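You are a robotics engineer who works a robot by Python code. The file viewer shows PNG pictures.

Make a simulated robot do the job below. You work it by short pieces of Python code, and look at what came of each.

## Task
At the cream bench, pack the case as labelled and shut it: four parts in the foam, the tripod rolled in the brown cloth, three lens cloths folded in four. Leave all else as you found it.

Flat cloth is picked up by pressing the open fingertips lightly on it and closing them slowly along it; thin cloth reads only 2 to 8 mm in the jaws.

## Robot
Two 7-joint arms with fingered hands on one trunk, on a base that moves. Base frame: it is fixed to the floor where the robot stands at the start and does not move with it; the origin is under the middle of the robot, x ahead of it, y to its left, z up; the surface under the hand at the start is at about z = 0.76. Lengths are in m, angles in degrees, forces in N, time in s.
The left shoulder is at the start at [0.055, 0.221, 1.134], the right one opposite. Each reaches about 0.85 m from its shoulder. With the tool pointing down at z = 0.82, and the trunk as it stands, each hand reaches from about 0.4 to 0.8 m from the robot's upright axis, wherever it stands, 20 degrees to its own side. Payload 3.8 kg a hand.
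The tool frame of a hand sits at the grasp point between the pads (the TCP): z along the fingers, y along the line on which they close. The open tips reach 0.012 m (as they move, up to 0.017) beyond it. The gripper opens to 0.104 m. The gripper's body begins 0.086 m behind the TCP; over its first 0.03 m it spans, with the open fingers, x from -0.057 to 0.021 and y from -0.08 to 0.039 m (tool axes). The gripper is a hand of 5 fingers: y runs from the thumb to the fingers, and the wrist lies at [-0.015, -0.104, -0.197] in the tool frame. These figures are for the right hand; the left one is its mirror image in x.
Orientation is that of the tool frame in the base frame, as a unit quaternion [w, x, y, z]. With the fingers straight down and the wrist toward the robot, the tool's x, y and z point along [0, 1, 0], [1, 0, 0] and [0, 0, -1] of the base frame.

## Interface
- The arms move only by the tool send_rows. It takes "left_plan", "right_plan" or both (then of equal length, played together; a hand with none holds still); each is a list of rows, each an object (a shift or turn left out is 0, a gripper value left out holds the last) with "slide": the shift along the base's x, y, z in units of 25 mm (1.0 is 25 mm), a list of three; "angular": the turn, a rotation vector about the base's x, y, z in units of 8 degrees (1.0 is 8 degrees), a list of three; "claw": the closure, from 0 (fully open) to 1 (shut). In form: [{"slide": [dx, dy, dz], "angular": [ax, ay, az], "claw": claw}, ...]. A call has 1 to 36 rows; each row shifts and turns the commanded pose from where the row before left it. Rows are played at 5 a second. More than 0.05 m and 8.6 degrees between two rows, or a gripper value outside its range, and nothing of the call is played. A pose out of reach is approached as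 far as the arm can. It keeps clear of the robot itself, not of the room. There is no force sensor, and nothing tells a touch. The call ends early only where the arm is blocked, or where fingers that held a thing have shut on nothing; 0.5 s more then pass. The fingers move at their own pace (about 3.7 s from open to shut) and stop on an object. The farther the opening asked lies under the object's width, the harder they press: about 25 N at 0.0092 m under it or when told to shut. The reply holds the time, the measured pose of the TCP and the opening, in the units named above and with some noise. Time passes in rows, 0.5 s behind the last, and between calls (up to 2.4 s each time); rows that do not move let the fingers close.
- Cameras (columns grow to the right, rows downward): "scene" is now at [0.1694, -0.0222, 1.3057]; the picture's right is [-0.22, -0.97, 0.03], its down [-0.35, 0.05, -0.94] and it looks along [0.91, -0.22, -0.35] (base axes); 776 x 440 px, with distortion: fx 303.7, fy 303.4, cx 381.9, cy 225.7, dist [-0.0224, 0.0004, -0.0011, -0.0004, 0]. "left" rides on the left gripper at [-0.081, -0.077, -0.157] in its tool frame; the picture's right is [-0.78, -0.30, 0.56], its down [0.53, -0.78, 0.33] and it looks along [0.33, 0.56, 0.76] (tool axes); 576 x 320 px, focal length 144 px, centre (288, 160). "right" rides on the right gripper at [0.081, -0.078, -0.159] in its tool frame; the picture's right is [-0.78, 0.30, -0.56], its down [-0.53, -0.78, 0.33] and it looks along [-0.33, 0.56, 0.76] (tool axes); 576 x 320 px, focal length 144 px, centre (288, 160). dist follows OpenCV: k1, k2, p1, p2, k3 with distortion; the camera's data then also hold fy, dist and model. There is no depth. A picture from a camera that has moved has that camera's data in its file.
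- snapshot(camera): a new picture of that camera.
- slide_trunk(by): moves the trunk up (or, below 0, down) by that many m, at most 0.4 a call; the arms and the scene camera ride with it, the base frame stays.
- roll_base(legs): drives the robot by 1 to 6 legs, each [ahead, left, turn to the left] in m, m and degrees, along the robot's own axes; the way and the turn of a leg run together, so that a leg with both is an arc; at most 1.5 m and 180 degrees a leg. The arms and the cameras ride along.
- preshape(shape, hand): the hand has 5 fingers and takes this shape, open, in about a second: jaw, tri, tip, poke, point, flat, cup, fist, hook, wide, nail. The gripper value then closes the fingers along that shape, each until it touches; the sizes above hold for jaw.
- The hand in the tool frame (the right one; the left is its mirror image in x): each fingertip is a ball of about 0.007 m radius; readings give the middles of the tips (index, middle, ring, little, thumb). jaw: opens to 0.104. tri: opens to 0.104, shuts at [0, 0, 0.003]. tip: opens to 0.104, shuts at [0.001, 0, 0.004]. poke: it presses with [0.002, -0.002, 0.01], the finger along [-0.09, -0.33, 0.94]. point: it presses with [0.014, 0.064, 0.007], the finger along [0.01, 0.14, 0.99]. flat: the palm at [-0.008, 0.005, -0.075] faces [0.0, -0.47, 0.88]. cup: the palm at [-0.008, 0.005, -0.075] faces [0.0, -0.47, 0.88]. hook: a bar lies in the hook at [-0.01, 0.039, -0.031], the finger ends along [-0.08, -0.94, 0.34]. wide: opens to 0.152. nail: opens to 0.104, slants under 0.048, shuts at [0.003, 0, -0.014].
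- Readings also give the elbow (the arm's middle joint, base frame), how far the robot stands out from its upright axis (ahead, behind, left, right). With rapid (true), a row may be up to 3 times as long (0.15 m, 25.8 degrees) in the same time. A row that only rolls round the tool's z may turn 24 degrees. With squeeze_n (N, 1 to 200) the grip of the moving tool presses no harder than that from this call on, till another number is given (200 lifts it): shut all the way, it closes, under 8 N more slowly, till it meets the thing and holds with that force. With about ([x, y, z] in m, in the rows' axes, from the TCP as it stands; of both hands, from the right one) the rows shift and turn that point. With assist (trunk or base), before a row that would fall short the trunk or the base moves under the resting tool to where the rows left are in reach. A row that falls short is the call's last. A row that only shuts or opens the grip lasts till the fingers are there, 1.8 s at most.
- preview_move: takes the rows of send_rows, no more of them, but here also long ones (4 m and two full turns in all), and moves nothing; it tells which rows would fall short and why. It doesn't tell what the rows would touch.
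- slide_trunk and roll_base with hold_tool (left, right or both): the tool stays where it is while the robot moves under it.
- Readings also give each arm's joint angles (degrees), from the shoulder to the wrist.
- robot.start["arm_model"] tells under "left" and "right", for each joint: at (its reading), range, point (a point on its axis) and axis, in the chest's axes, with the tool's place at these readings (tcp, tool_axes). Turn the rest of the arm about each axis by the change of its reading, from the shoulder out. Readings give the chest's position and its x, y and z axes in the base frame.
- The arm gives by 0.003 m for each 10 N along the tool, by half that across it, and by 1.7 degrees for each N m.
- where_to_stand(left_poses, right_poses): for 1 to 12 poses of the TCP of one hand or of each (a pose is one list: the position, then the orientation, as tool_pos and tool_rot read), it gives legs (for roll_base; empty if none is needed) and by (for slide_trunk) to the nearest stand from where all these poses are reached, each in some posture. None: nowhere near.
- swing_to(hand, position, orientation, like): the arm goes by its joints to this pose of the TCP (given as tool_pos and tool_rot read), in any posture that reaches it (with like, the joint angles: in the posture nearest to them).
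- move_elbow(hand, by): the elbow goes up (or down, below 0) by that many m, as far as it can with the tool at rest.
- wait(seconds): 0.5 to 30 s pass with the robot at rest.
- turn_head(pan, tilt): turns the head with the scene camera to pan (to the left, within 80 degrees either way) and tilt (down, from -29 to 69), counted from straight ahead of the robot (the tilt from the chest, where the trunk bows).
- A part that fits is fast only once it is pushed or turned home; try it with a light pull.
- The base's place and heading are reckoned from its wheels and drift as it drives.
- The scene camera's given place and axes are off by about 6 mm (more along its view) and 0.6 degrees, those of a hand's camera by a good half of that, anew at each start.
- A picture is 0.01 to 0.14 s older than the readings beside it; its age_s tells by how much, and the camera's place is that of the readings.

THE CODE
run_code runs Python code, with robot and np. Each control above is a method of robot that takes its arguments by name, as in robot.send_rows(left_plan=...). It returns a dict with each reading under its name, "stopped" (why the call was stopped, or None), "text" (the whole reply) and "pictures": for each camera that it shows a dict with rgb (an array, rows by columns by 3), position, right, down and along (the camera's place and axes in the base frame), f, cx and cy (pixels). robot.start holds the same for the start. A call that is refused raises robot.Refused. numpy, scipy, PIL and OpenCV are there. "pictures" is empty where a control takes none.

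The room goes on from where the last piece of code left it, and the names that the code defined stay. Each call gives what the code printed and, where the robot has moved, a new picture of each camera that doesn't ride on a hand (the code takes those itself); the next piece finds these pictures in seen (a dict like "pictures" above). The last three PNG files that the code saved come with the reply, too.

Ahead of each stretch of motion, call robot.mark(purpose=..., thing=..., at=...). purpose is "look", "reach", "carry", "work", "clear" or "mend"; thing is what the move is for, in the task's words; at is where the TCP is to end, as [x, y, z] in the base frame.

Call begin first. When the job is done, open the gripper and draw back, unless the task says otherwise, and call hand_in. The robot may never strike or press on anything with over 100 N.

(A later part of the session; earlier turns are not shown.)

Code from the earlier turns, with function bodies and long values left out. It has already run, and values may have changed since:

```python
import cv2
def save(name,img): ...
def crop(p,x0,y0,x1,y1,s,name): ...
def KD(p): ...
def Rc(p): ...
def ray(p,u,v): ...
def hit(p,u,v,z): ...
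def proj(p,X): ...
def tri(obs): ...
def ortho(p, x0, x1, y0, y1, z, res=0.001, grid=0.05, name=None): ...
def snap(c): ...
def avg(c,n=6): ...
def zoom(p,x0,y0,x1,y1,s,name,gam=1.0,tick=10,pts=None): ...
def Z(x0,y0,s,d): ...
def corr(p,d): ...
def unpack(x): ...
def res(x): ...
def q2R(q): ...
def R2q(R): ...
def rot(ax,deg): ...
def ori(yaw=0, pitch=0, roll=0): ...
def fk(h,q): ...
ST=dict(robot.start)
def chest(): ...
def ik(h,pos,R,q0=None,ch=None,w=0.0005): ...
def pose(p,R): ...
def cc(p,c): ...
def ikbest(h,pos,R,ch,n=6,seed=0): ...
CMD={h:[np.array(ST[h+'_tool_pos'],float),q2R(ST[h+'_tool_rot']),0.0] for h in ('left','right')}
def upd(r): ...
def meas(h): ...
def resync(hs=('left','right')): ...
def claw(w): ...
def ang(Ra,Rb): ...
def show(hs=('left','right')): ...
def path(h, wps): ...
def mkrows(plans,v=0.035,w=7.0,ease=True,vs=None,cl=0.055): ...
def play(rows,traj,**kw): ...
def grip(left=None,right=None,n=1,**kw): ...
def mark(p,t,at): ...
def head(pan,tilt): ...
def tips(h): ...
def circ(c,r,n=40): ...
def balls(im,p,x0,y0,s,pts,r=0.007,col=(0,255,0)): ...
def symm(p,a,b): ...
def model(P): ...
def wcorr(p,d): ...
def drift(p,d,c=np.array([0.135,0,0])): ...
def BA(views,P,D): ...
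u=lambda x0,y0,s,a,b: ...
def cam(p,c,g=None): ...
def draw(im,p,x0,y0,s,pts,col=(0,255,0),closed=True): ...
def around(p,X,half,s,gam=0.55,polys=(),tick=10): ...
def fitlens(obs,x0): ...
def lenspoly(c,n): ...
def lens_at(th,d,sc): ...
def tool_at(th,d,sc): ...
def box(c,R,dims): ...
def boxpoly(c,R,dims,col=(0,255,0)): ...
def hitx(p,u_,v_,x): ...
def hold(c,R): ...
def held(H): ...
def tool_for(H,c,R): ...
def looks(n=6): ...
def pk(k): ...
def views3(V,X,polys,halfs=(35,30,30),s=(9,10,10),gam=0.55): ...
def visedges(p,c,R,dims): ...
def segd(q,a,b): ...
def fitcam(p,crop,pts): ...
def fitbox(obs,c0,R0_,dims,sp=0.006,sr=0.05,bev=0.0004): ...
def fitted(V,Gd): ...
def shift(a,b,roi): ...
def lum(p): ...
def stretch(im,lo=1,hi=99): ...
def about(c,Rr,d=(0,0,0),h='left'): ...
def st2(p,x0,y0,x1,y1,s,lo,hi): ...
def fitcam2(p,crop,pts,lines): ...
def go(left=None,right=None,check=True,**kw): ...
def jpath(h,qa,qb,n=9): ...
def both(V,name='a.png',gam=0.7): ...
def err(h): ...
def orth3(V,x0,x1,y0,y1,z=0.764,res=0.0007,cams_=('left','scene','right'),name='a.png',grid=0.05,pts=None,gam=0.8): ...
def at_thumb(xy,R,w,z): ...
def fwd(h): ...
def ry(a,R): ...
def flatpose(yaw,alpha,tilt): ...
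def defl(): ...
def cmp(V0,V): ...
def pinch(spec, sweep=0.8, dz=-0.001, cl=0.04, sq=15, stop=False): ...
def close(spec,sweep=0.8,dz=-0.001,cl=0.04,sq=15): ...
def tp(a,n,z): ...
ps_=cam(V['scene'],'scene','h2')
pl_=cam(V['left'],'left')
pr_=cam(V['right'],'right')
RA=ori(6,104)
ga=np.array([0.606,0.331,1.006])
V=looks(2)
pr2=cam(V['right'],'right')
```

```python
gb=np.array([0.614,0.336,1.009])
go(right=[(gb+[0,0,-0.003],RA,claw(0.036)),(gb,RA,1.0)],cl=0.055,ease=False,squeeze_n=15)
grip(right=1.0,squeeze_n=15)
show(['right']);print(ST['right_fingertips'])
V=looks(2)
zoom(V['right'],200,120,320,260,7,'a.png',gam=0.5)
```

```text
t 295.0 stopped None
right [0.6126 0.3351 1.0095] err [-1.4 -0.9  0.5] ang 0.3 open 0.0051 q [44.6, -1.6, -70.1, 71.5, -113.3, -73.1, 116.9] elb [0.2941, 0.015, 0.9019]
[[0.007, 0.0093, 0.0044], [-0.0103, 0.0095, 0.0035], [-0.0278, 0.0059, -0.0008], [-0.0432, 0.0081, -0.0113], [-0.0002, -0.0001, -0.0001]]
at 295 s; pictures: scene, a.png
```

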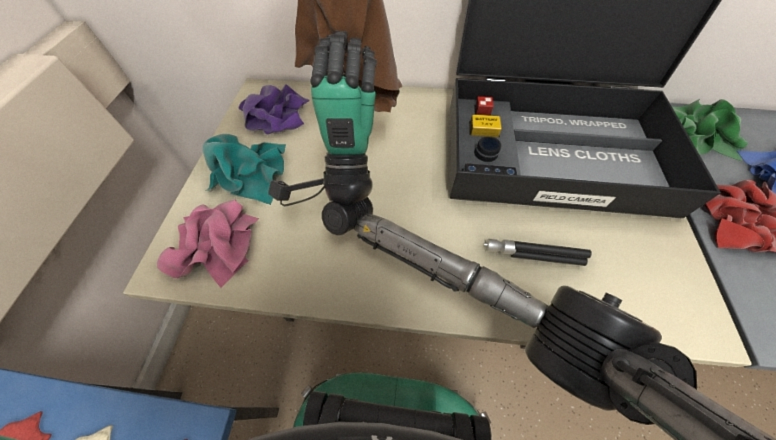

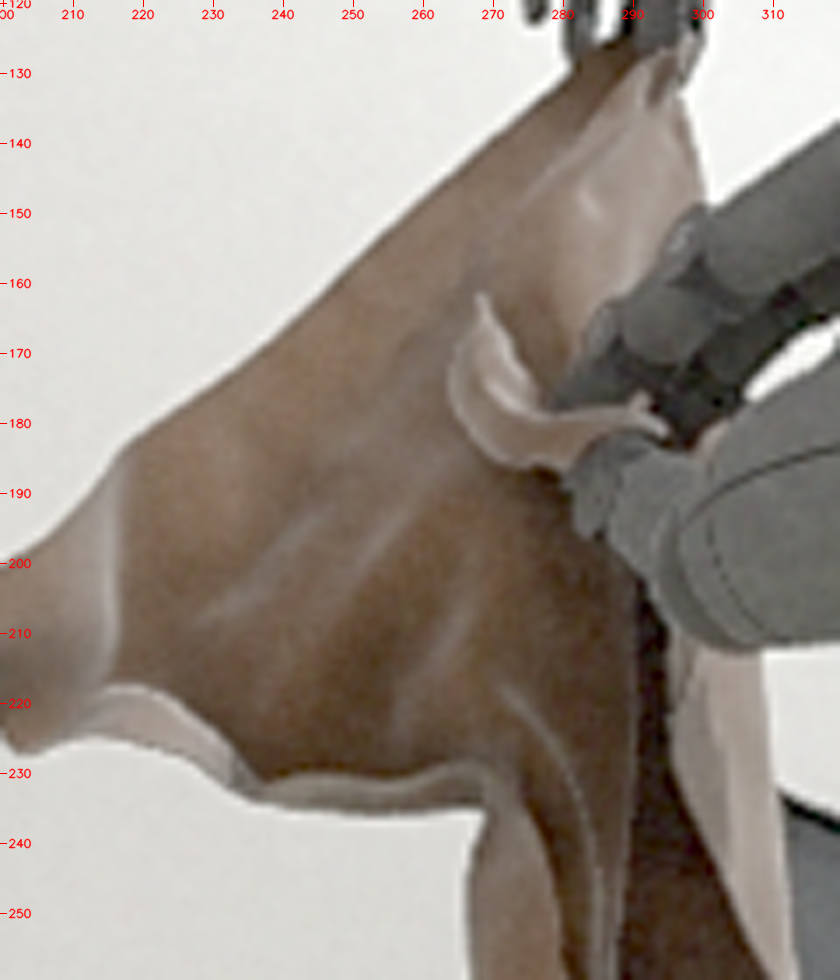

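```python
def swing(c0,c1,half,th,RLs,RRs):
    WL=[];WR=[]
    for k,t in enumerate(th):
        c=np.array(c0)+(np.array(c1)-np.array(c0))*(k+1)/len(th);d=half*np.array([0,np.sin(np.radians(t)),np.cos(np.radians(t))])
        WL.append((c+d,RLs[k],1.0));WR.append((c-d,RRs[k],1.0))
    return WL,WR
WL,WR=swing([0.625,0.333,1.105],[0.76,0.312,1.10],0.095,[30,60,90],[ori(-32,46),ori(-28,46),ori(-25,45)],[ori(12,85),ori(19,64),ori(25,45)])
mark('mend','brown cloth',WR[-1][0])
go(left=WL,right=WR,v=0.03)
show(['left','right'])
V=looks(2)
zoom(V['scene'],260,0,470,170,5,'b.png',gam=0.5)
save('a.png',np.vstack([cv2.resize((255*(V[c]['rgb']/255.)**0.55).astype(np.uint8),None,fx=2,fy=2,interpolation=cv2.INTER_CUBIC) for c in('left','right')]))
```

```text
t 297.8 stopped None
left [0.76   0.4055 1.1004] err [ 0.  -1.5  0.4] ang 0.3 open 0.0035 q [68.1, 52.4, -43.1, 94.0, 61.0, -30.1, 10.4] elb [0.292, 0.6399, 1.053]
right [0.758  0.2157 1.1008] err [-2.  -1.3  0.8] ang 0.4 open 0.0027 q [78.3, 26.3, -57.5, 91.7, 21.9, -43.3, 44.4] elb [0.378, -0.128, 1.0518]
at 298 s; pictures: scene, b.png, a.png
```

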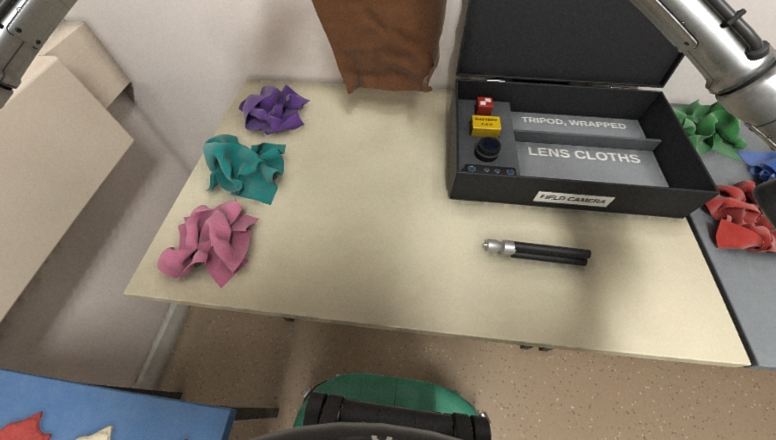

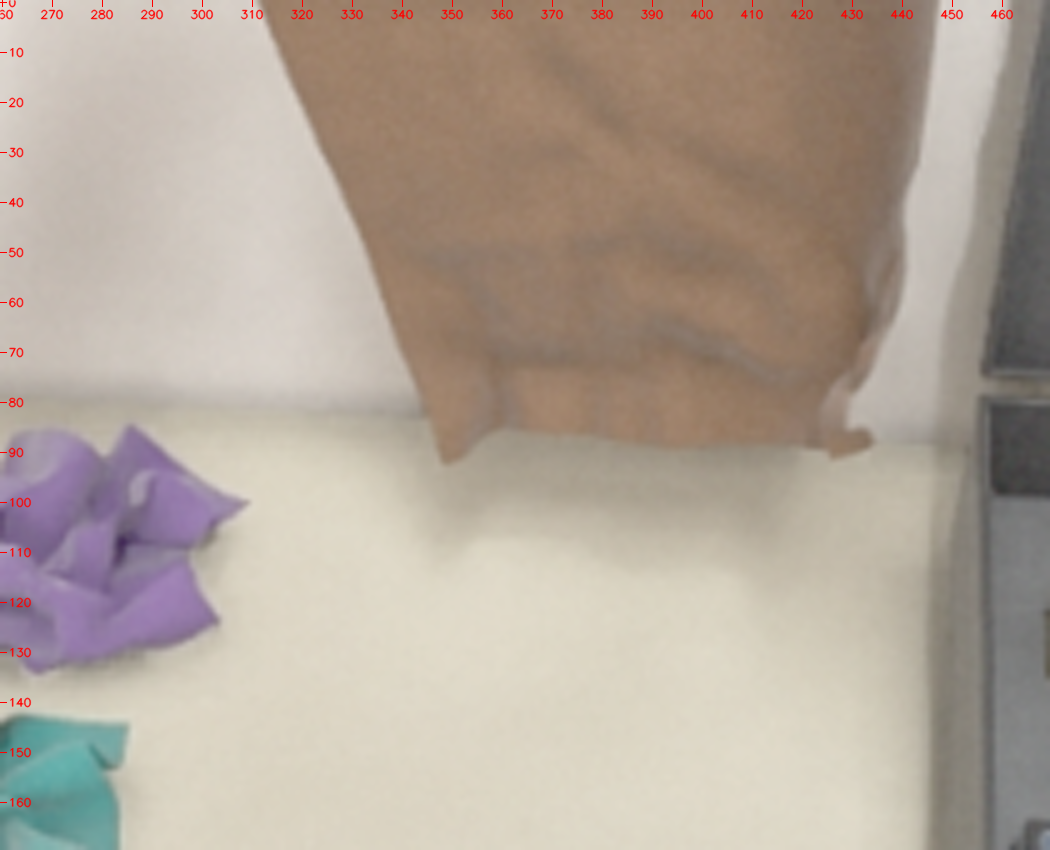

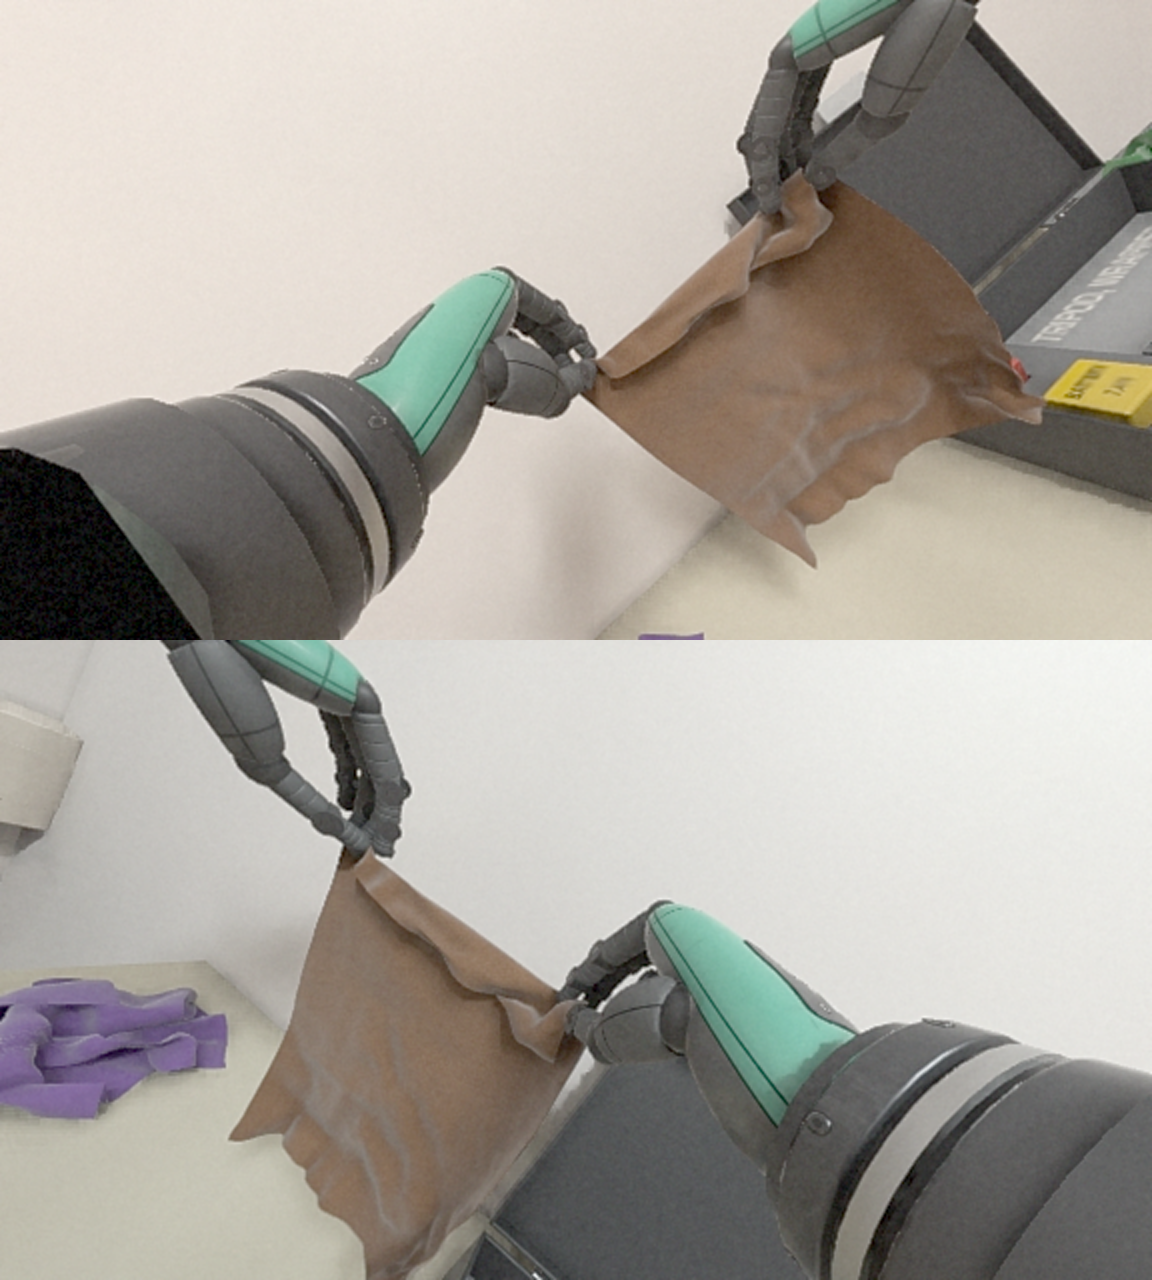

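```python
def lay(path,yl,yr,yaw=25):
    WL=[([x,yl,z],ori(-yaw,p),1.0) for x,z,p in path];WR=[([x,yr,z-0.002],ori(yaw,p),1.0) for x,z,p in path]
    return WL,WR
WL,WR=lay([(0.785,1.055,44),(0.745,1.005,38),(0.625,0.885,22),(0.52,0.80,8),(0.478,0.778,3)],0.412,0.220)
mark('mend','brown cloth',WR[-1][0])
go(left=WL,right=WR,v=0.028)
show(['left','right'])
V=looks(2)
orth3(V,0.42,0.82,0.12,0.50,z=0.765,res=0.0008,name='c.png',gam=0.55)
```

```text
t 301.9 stopped None
left [0.4776 0.4105 0.7785] err [-0.4 -1.5  0.5] ang 0.3 open 0.0031 q [30.4, 78.1, -51.4, 130.5, 36.0, -41.8, 40.7] elb [0.1621, 0.7021, 1.063]
right [0.4764 0.2191 0.777 ] err [-1.6 -0.9  1. ] ang 0.4 open 0.0027 q [50.3, 33.8, -74.3, 121.2, 16.0, -74.2, 56.3] elb [0.2939, -0.1601, 0.9451]
at 302 s; pictures: scene, c.png
```

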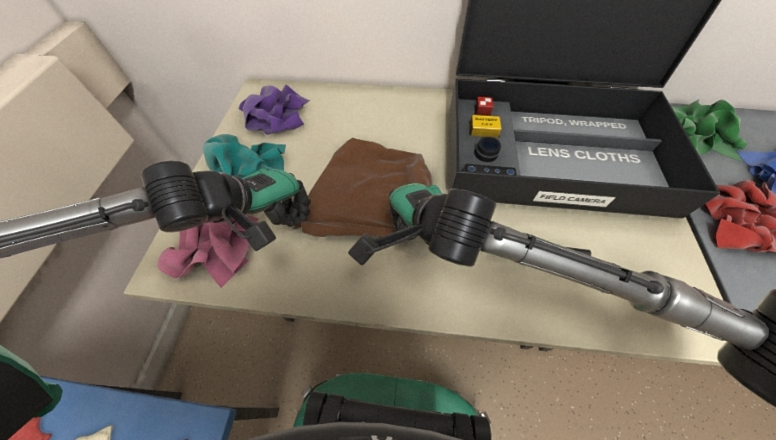

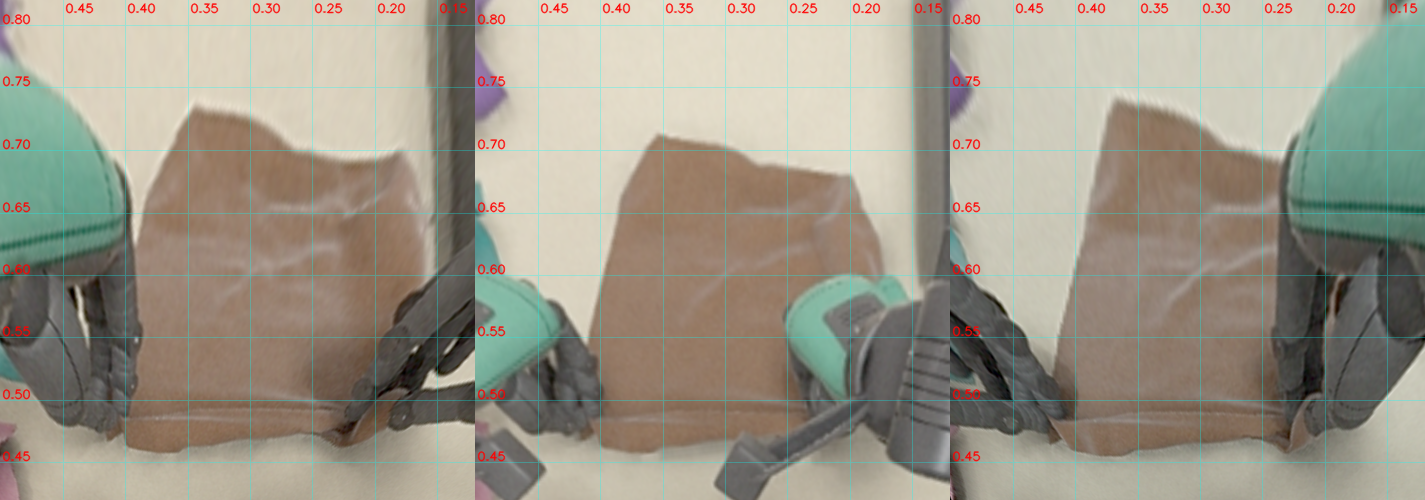

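```python
r0=CMD['right'][0].copy();l0=CMD['left'][0].copy()
mark('reach','tripod',[0.47,-0.012,0.771])
go(right=[(r0+[-0.006,-0.002,0.001],ori(25,3),claw(0.03))],cl=0.09,ease=False)
go(right=[(r0+[-0.02,-0.015,0.04],ori(22,3),claw(0.04)),([0.475,0.05,0.825],ori(5,0),claw(0.046)),([0.471,-0.012,0.80],ori(0,0),claw(0.046))],
   left=[(l0,ori(-30,6),1.0),(l0+[0,0,0.002],ori(-40,14),1.0),(l0+[0,0,0.002],ori(-42,15),1.0)])
show(['left','right'])
V=looks(3)
orth3(V,0.42,0.76,-0.12,0.46,z=0.768,res=0.001,name='c.png',gam=0.55,cams_=('scene','right'),pts=tips('right')[[0,1,2,4]])
zoom(V['scene'],290,130,450,250,7,'b.png',gam=0.55)
```

```text
t 305.7 stopped None
left [0.4777 0.4112 0.7807] err [-0.3 -0.8  0.7] ang 0.4 open 0.0035 q [30.4, 85.3, -56.8, 125.8, 53.6, -13.0, 11.7] elb [0.1469, 0.7099, 1.094]
right [ 0.4691 -0.0143  0.8003] err [-1.9 -2.3  0.3] ang 0.1 open 0.0441 q [40.3, 74.9, -58.9, 137.2, 26.8, -66.4, 70.0] elb [0.1832, -0.297, 1.0559]
at 306 s; pictures: scene, c.png, b.png
```

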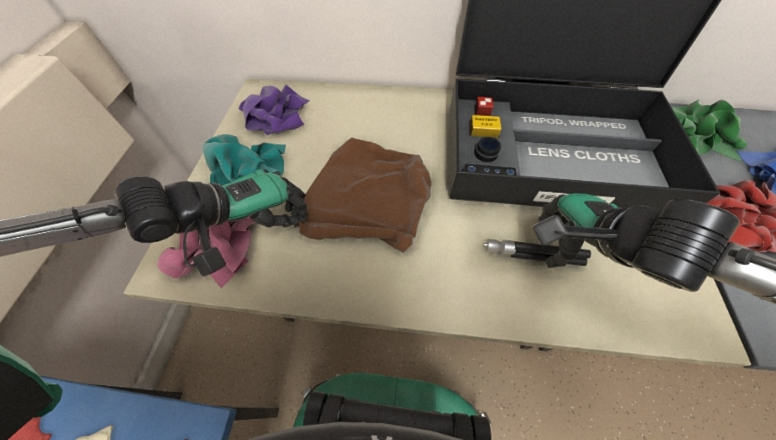

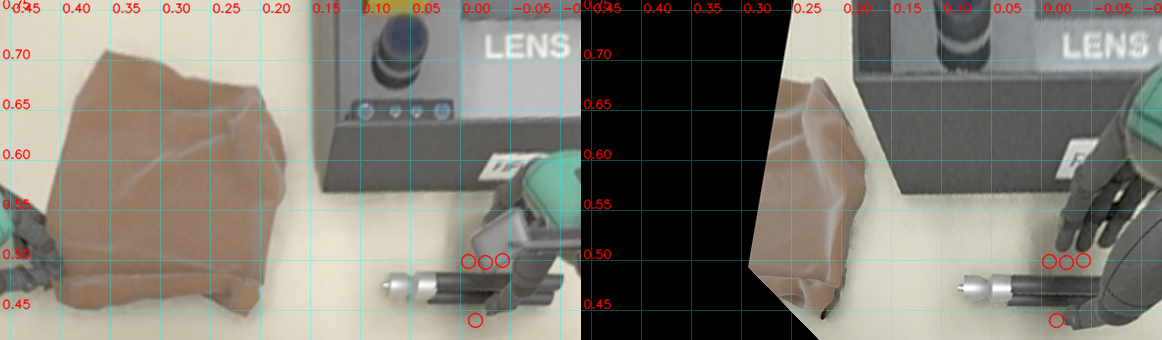

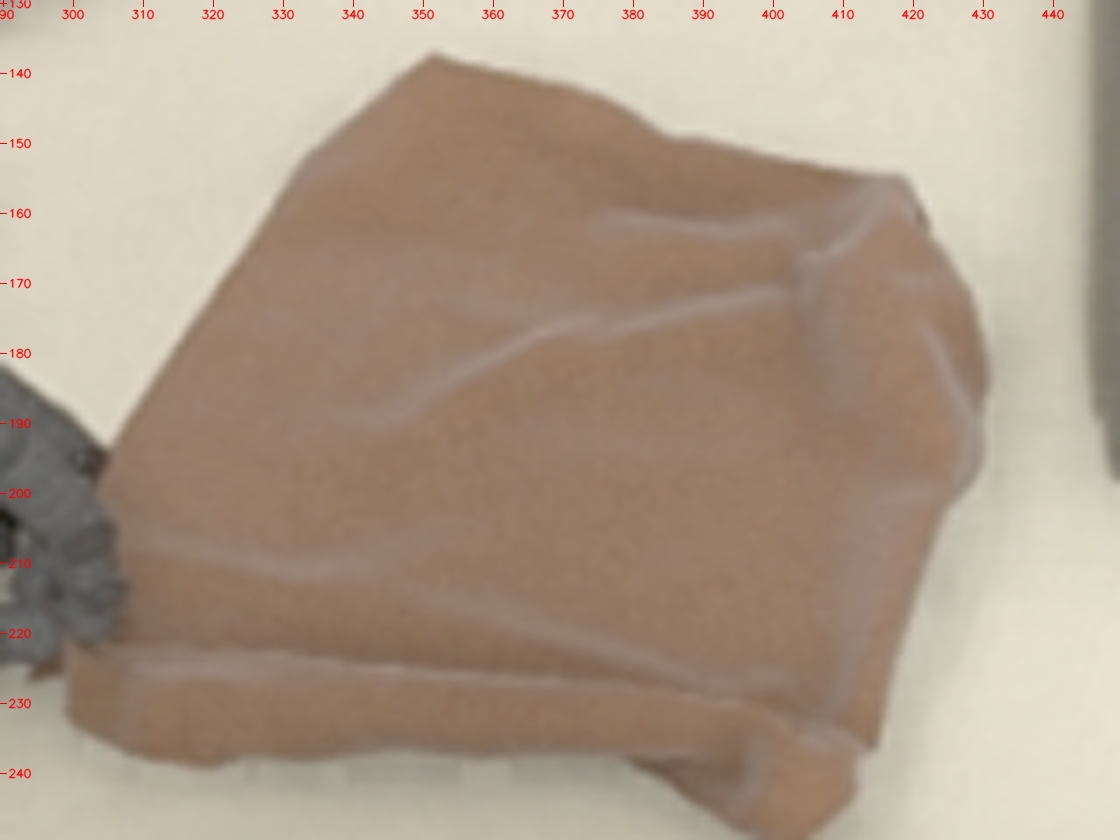

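```python
g=np.array([0.4705,-0.012,0.7705]);RG=ori(0,0)
go(right=[(g,RG,claw(0.042))],v=0.014)
go(right=[(g,RG,claw(0.02))],cl=0.07,ease=False,squeeze_n=15)
grip(right=1.0,squeeze_n=15)
show(['right']);print(ST['right_fingertips'])
tpos=np.array([0.553,0.299,0.7745])
mark('carry','tripod',tpos)
go(right=[(g+[0.002,0,0.03],RG,1.0),([0.495,0.13,0.825],ori(0,-2),1.0),([0.535,0.27,0.815],ori(0,-4),1.0),(tpos+[0,0,0.018],ori(0,-4),1.0)],vs=[0.015,0.03,0.03,0.02])
show(['right'])
V=looks(2)
orth3(V,0.44,0.72,0.14,0.46,z=0.766,res=0.0006,name='c.png',gam=0.55)
save('a.png',cv2.resize(V['scene']['rgb'][100:300,150:550],None,fx=3,fy=3,interpolation=cv2.INTER_CUBIC))
```

```text
t 308.8 stopped None
right [ 0.4686 -0.0135  0.7722] err [-1.9 -1.5  1.7] ang 0.1 open 0.0285 q [37.6, 72.8, -60.7, 134.2, 22.0, -64.2, 71.2] elb [0.1829, -0.2931, 1.043]
[[0.0063, 0.0218, 0.0035], [-0.011, 0.0226, 0.0042], [-0.0285, 0.0218, 0.0001], [-0.0417, 0.0192, -0.0116], [0.0002, -0.0195, 0.0025]]
!! stopped in row 9 (right hand): the held thing left the tool; the commanded pose is now the measured one []
t 310.9 stopped stopped in row 9 (right hand): the held thing left the tool; the commanded pose is now the measured one
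right [0.4989 0.1536 0.8254] err [0. 0. 0.] ang 0.0 open 0.0082 q [54.0, 35.4, -66.5, 124.1, 22.9, -94.8, 70.9] elb [0.3049, -0.1678, 0.9618]
at 311 s; pictures: scene, c.png, a.png
```

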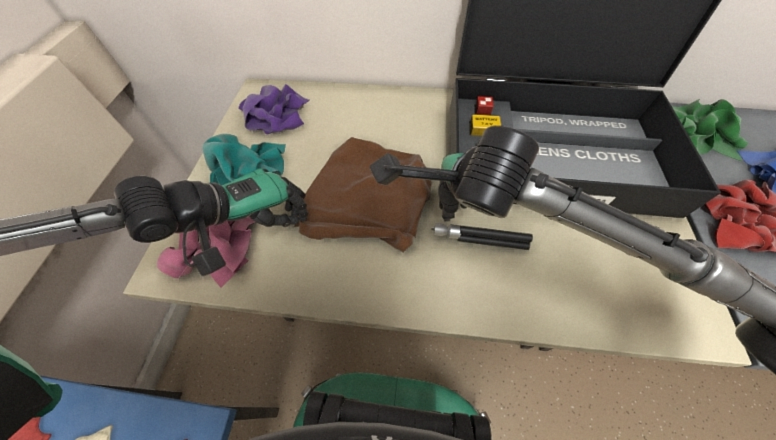

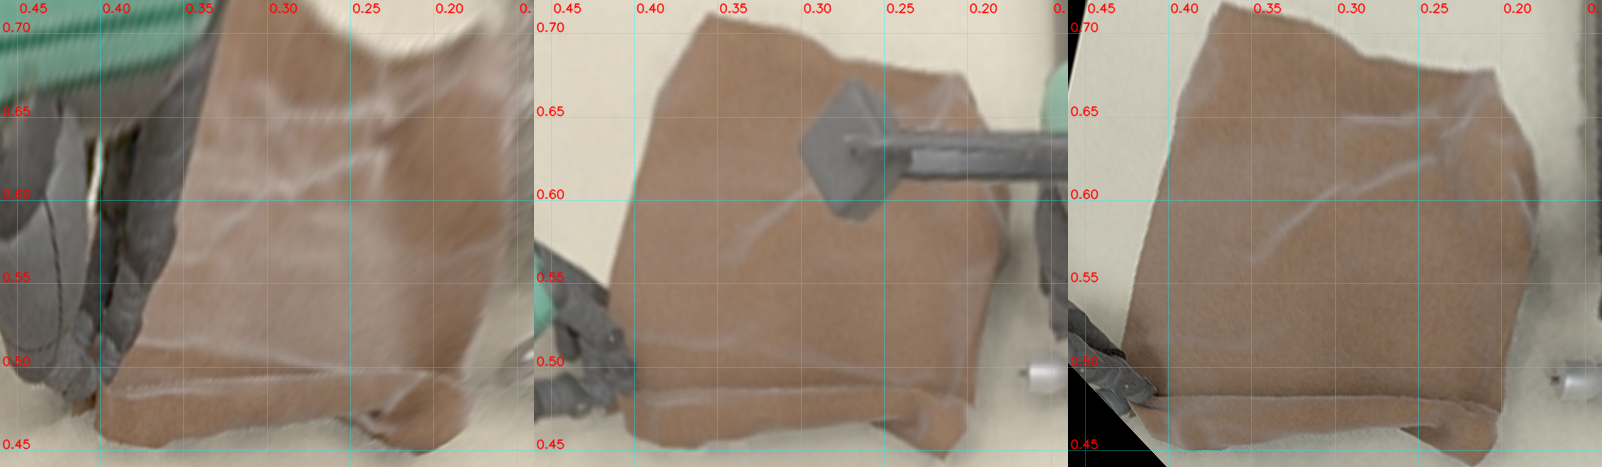

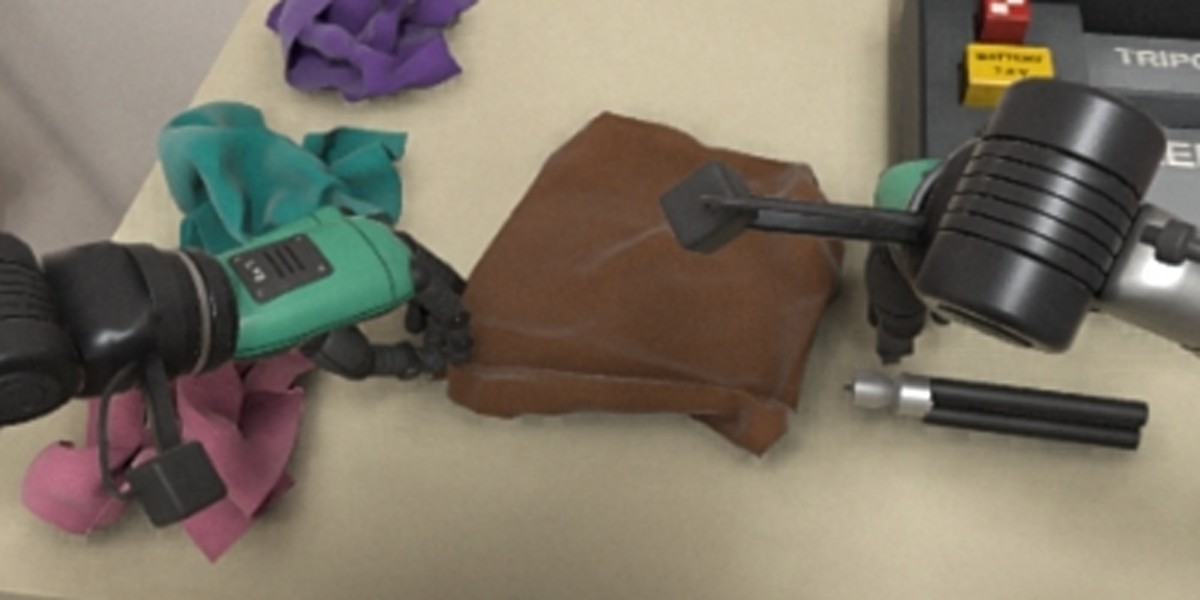

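```python
resync();CMD['left'][2]=1.0;print(CMD)
V=looks(3)
orth3(V,0.44,0.56,-0.04,0.20,z=0.772,res=0.0004,name='c.png',gam=0.5,cams_=('scene','right'))
ps_=cam(V['scene'],'scene','h2')
zoom(V['scene'],425,210,545,260,9,'b.png',gam=0.45)
show(['left','right'])
```

```text
{'left': [array([0.4779, 0.4115, 0.7807]), array([[ 0.6661,  0.7192,  0.1974],
       [ 0.7458, -0.6429, -0.1743],
       [ 0.0015,  0.2634, -0.9647]]), 1.0], 'right': [array([0.4989, 0.1536, 0.8254]), array([[-0.003 ,  0.9993, -0.0382],
       [ 0.9999,  0.0026, -0.01  ],
       [-0.0098, -0.0382, -0.9992]]), 1.0]}
t 310.9 stopped stopped in row 9 (right hand): the held thing left the tool; the commanded pose is now the measured one
left [0.4779 0.4115 0.7807] err [0. 0. 0.] ang 0.0 open 0.0035 q [30.5, 85.4, -56.7, 125.9, 53.5, -13.1, 11.9] elb [0.1469, 0.7099, 1.094]
right [0.4989 0.1536 0.8254] err [0. 0. 0.] ang 0.0 open 0.0082 q [54.0, 35.4, -66.5, 124.1, 22.9, -94.8, 70.9] elb [0.3049, -0.1678, 0.9618]
at 311 s; pictures: c.png, b.png
```

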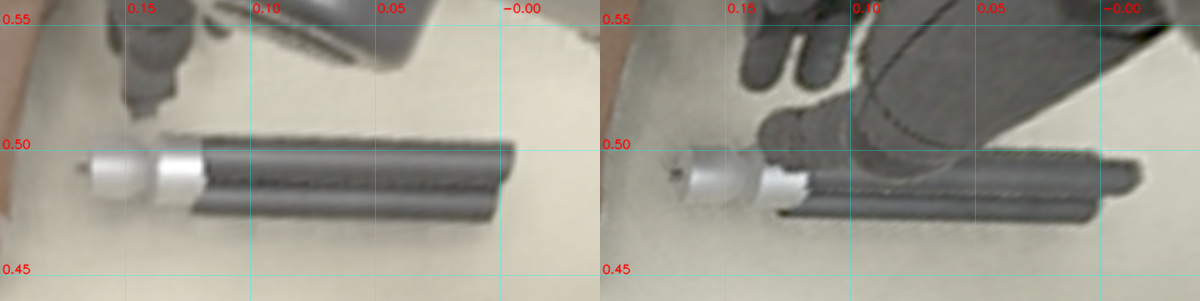

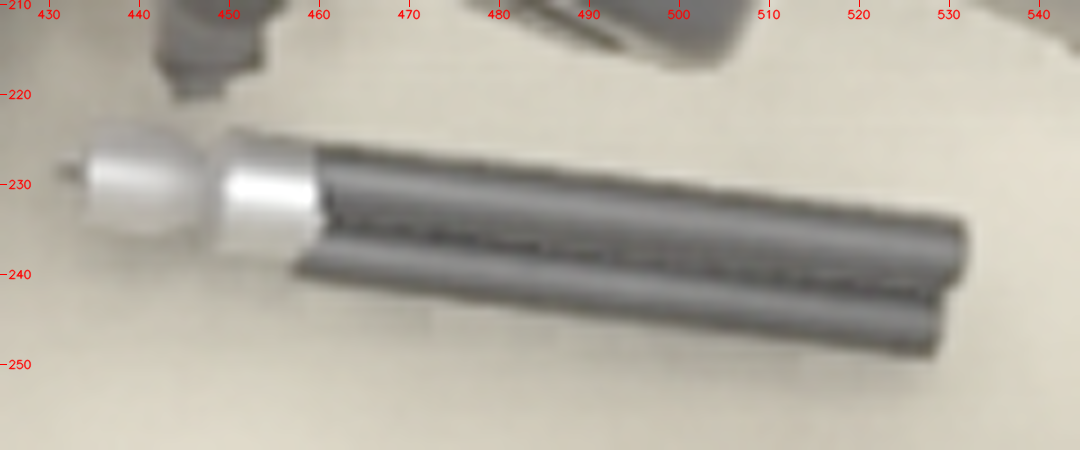

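```python
RG=ori(-1,21);g=np.array([0.4855,0.086,0.774])
mark('mend','tripod',g)
go(right=[([0.492,0.10,0.812],ori(-1,15),claw(0.042)),(g+[0,0,0.004],RG,claw(0.044))],vs=[0.02,0.012],cl=0.07)
show(['right'])
go(right=[(g+[0,0,0.0005],RG,claw(0.022))],cl=0.06,ease=False,squeeze_n=12)
grip(right=1.0,squeeze_n=12)
show(['right']);print(ST['right_fingertips'])
go(right=[(g+[0,0,0.014],RG,1.0)],v=0.007)
show(['right']);print(ST['right_fingertips'])
V=looks(2)
zoom(V['right'],190,110,370,260,6,'a.png',gam=0.4)
```

```text
t 313.5 stopped None
right [0.4842 0.086  0.7809] err [-1.3 -0.   2.9] ang 0.2 open 0.0413 q [40.3, 53.9, -77.5, 133.1, -16.9, -77.8, 86.8] elb [0.224, -0.2399, 0.97]
t 315.7 stopped None
right [0.4852 0.0856 0.7775] err [-0.3 -0.4  3. ] ang 0.4 open 0.0296 q [40.1, 53.8, -77.6, 132.6, -17.5, -77.4, 87.0] elb [0.2241, -0.24, 0.969]
[[0.0061, 0.0212, 0.0024], [-0.011, 0.0216, 0.0031], [-0.0276, 0.0216, -0.0002], [-0.0419, 0.0192, -0.0118], [-0.0003, -0.0183, 0.0023]]
t 316.6 stopped None
right [0.4847 0.0855 0.7878] err [-0.8 -0.5 -0.2] ang 0.2 open 0.0238 q [40.6, 54.1, -76.7, 134.2, -15.9, -78.6, 85.9] elb [0.225, -0.2409, 0.972]
[[0.0058, 0.0173, 0.0031], [-0.01, 0.02, 0.0041], [-0.0277, 0.0187, -0.0001], [-0.0416, 0.018, -0.0129], [0.0003, -0.0146, 0.0019]]
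at 317 s; pictures: scene, a.png
```

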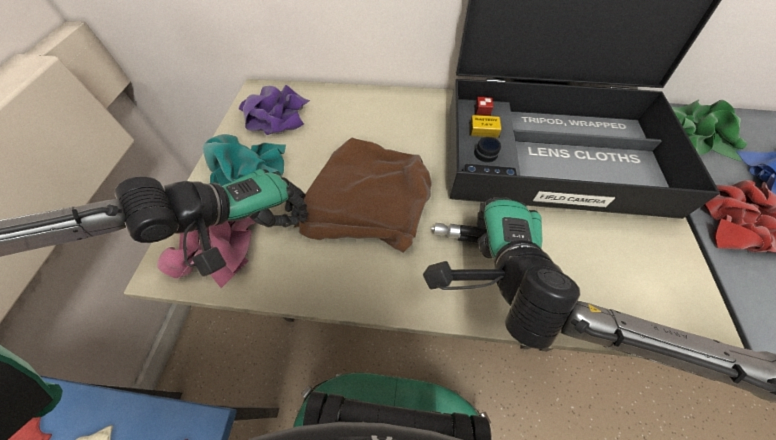

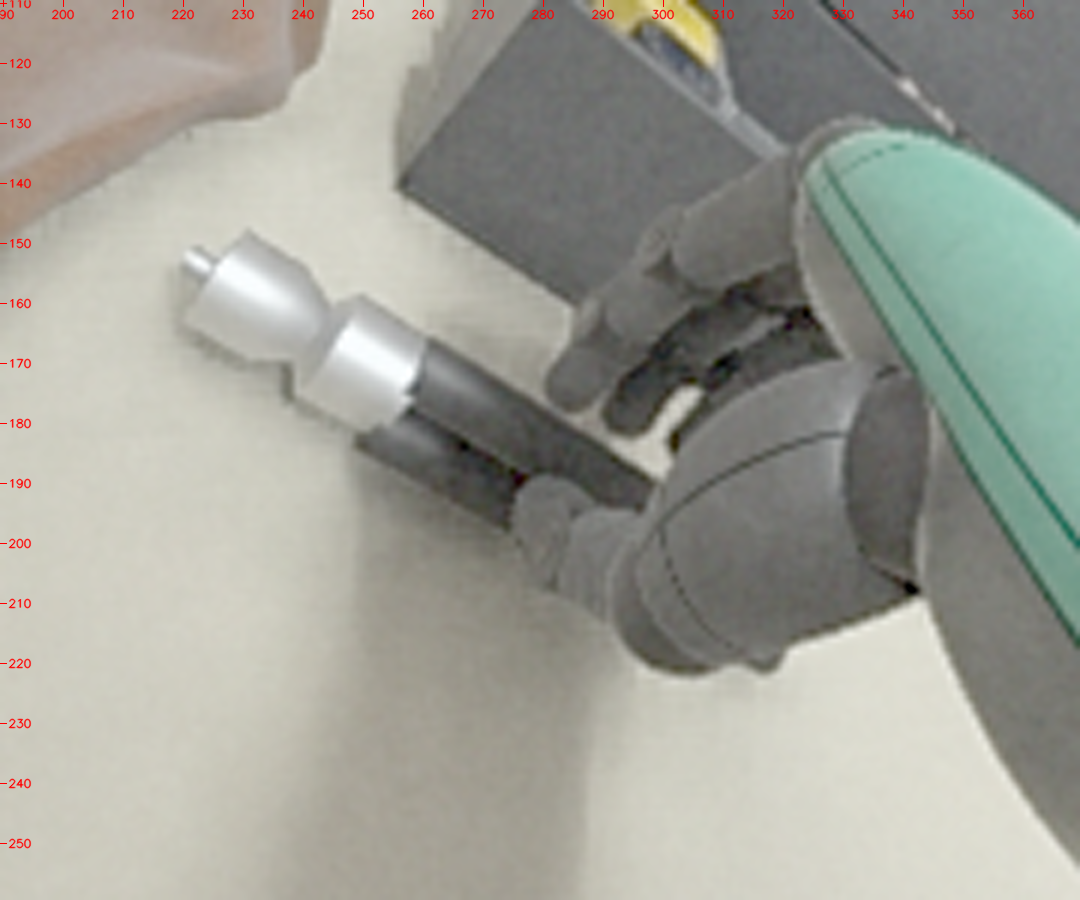

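```python
RG=ori(-1,0)
mark('mend','tripod',[0.4885,0.086,0.80])
go(right=[([0.4885,0.088,0.815],RG,claw(0.035))],v=0.015,cl=0.1)
r=upd(robot.preshape(shape='nail',hand='right'));CMD['right'][2]=0
print(ST['right_opening'],ST['right_fingertips'])
grip(right=claw(0.042),squeeze_n=8)
show(['right']);print(ST['right_fingertips'])
V=looks(2)
zoom(V['right'],190,110,370,260,6,'a.png',gam=0.4)
zoom(V['scene'],400,150,580,280,6,'b.png',gam=0.45)
```

```text
0.0971 [[0.0007, 0.0588, 0.0018], [-0.009, -0.0034, -0.0451], [-0.0243, -0.0085, -0.0528], [-0.0364, -0.0085, -0.0577], [0.0, -0.0587, 0.0015]]
t 321.0 stopped None
right [0.488  0.0875 0.8149] err [-0.5 -0.5 -0.1] ang 0.2 open 0.0417 q [49.6, 50.7, -65.1, 131.9, 22.4, -86.2, 72.5] elb [0.2609, -0.2301, 0.9861]
[[0.0017, 0.0279, -0.0148], [-0.0093, -0.0042, -0.0471], [-0.0249, -0.0065, -0.055], [-0.0356, -0.0092, -0.0623], [0.0008, -0.0291, -0.0147]]
at 321 s; pictures: scene, a.png, b.png
```

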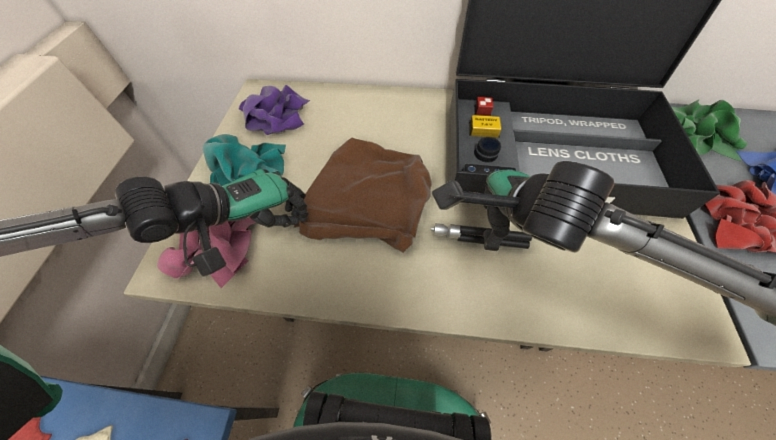

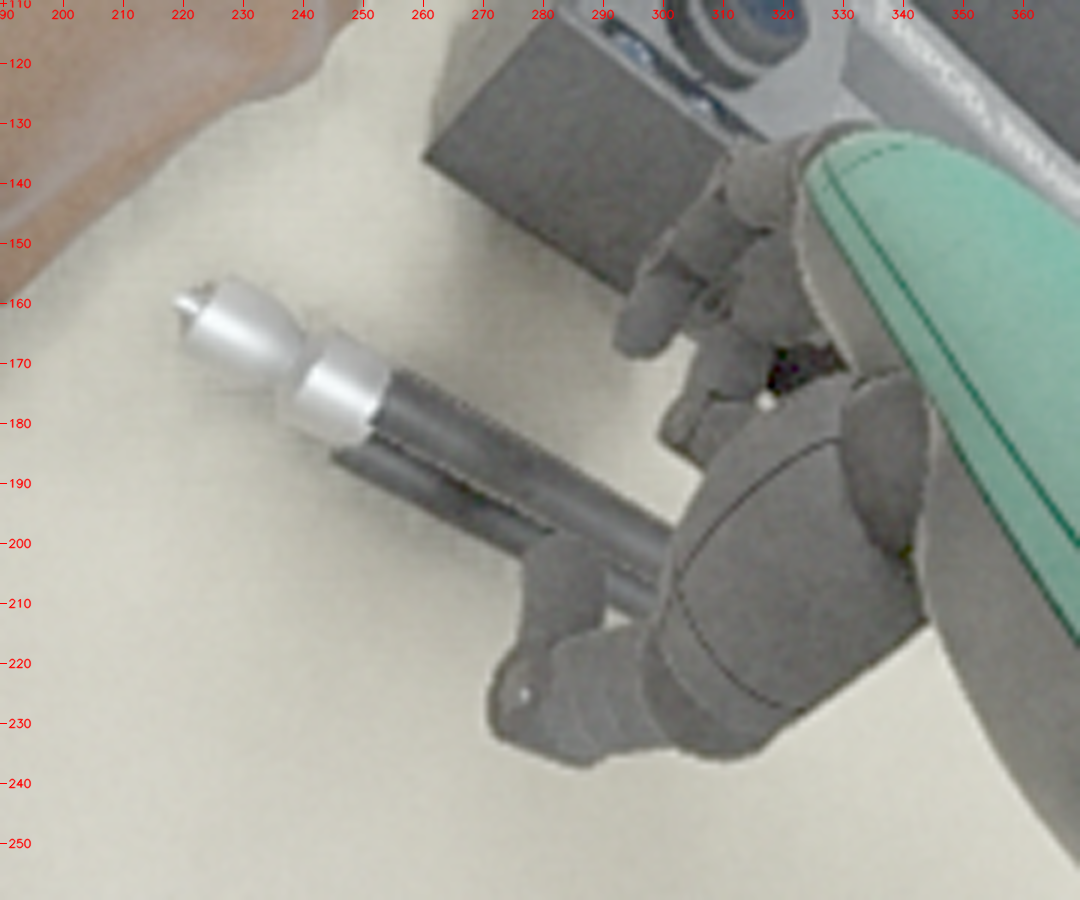

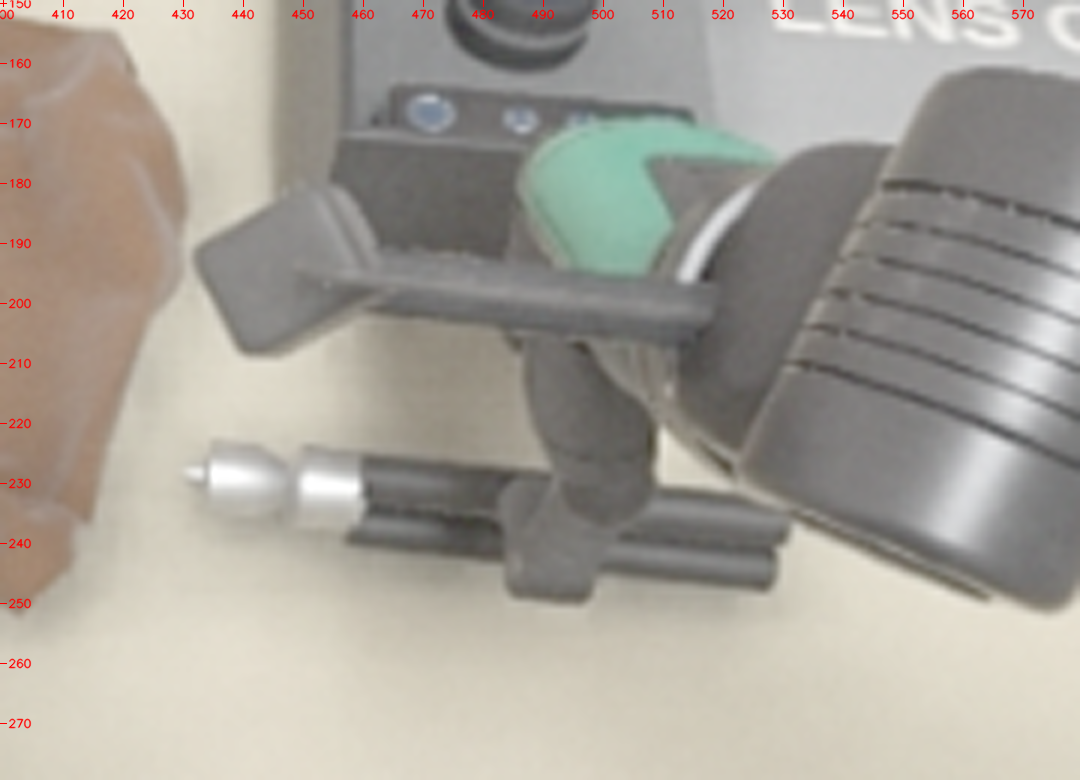

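```python
g=np.array([0.4885,0.079,0.7505])
go(right=[(g+[0,0,0.02],RG,claw(0.042)),(g,RG,claw(0.042))],vs=[0.02,0.008])
show(['right'])
grip(right=1.0,squeeze_n=8)
show(['right']);print(ST['right_fingertips'])
go(right=[(g+[0,0,0.016],RG,1.0)],v=0.007)
upd(robot.wait(seconds=0.5))
show(['right']);print(ST['right_fingertips'])
V=looks(2)
zoom(V['right'],190,110,370,260,6,'a.png',gam=0.4)
```

```text
t 322.7 stopped None
right [0.4926 0.0782 0.76  ] err [ 4.1 -0.8  9.5] ang 0.7 open 0.0417 q [45.7, 51.5, -69.2, 126.4, 15.5, -77.9, 74.3] elb [0.2472, -0.233, 0.9761]
t 324.2 stopped None
right [0.4916 0.0782 0.76  ] err [ 3.1 -0.8  9.5] ang 0.6 open 0.0277 q [45.7, 51.6, -69.2, 126.5, 15.7, -77.8, 74.3] elb [0.2472, -0.233, 0.9761]
[[0.0025, 0.0207, -0.0148], [-0.0081, -0.0027, -0.0537], [-0.0247, -0.007, -0.0591], [-0.0356, -0.0079, -0.0651], [0.0024, -0.0233, -0.0152]]
t 326.0 stopped None
right [0.4882 0.0785 0.7664] err [-0.3 -0.5 -0.1] ang 0.2 open 0.023 q [45.9, 51.9, -68.6, 127.8, 16.8, -79.1, 74.0] elb [0.2472, -0.234, 0.9781]
[[0.0027, 0.0185, -0.0126], [-0.0093, -0.0017, -0.0581], [-0.0245, -0.0042, -0.0651], [-0.0367, -0.0051, -0.0702], [0.0026, -0.0215, -0.0143]]
at 326 s; pictures: scene, a.png
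```

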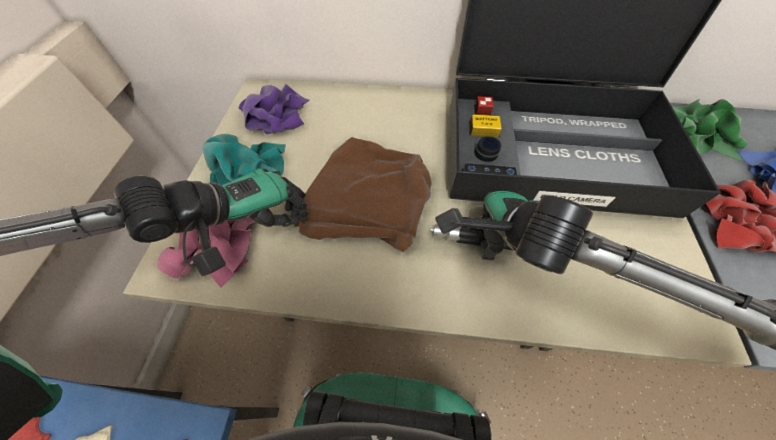

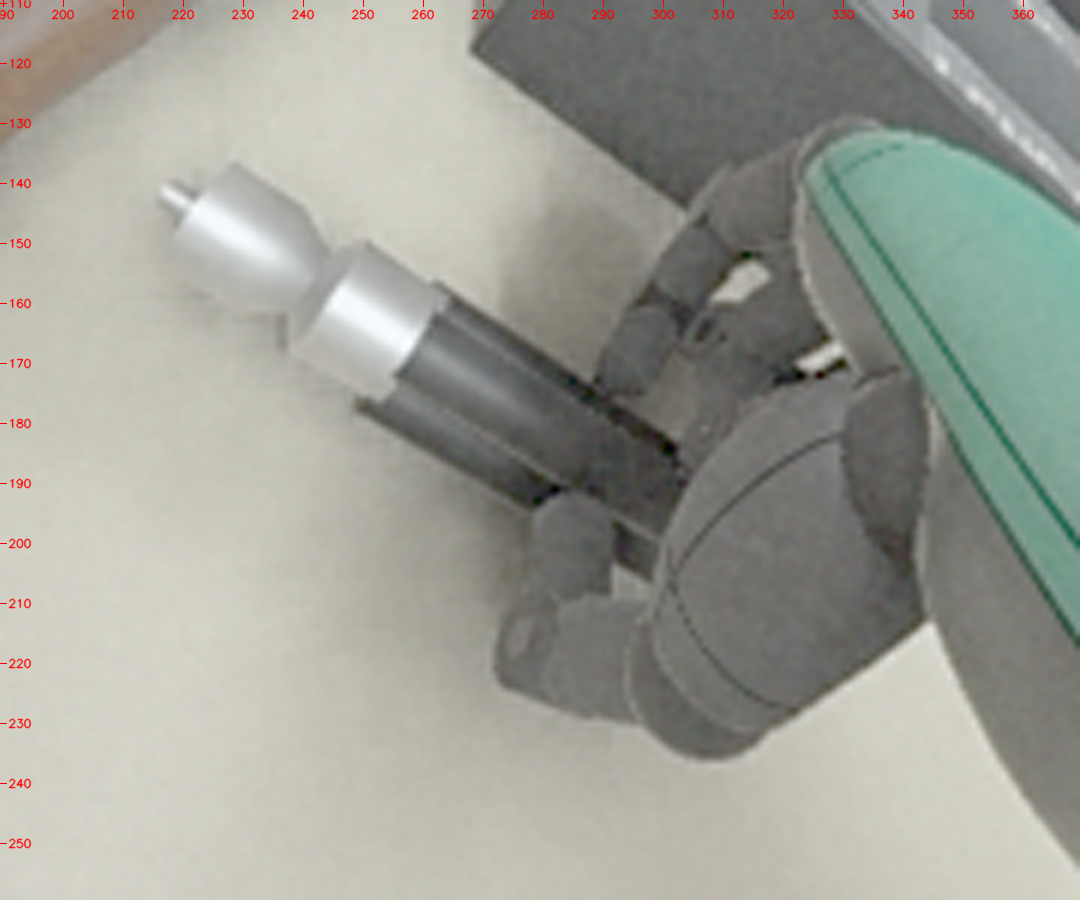

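```python
pr2=cam(V['right'],'right');ps2=cam(V['scene'],'scene','h2')
zoom(V['scene'],420,200,545,270,9,'b.png',gam=0.45)
print(hit(pr2,217.5,141.5,0.7735),tri([(pr2,217.5,141.5),(ps2,431.3,228.7)]))
print(ST['text'])
```

```text
[0.488  0.1746 0.7735] (array([0.473 , 0.1716, 0.8036]), [array([ 0.1, -0.6]), array([0.1, 0.3])])
t: 2.9
left_tool_pos: [0.5479, 0.2103, 1.088]
left_tool_rot: [0.001, 0.708, 0.706, -0.002]
left_opening: 0.1037
left_shape: jaw
left_fingertips: [[-0.0054, 0.0576, 0.0036], [0.0107, 0.0585, 0.0037], [0.0282, 0.0602, 0.0002], [0.0431, 0.0573, -0.0197], [0.0005, -0.0591, 0.0018]]
left_joint angles: [85.3, 49.8, -47.1, 106.9, 61.5, -98.1, 43.0]
left_elbow: [0.2588, 0.43, 1.1053]
right_tool_pos: [0.4356, -0.2816, 1.1972]
right_tool_rot: [0.001, 0.708, 0.706, 0.001]
right_opening: 0.1037
right_shape: jaw
right_fingertips: [[0.0053, 0.0576, 0.0027], [-0.01, 0.0594, 0.0039], [-0.0286, 0.0591, 0.0001], [-0.0425, 0.0567, -0.0195], [-0.0002, -0.0589, 0.0014]]
right_joint angles: [11.6, 118.4, 32.4, 114.3, 109.2, -76.0, 37.9]
right_elbow: [0.072, -0.47, 1.2881]
trunk travel left (down, up): [-0.213, 0.243]
robot x, y, heading: [0.0017, 0.0009, 0.1]
stands out: [0.63, 0.32, 0.51, 0.55]
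chest position: [0.0152, 0.0, 1.1399]
chest axes: [[0.9878, 0.0, -0.1556], [0.0, 1.0, 0.0], [0.1556, 0.0, 0.9878]]
head pan, tilt: [54.9, 57.9]
at 326 s; pictures: b.png
```

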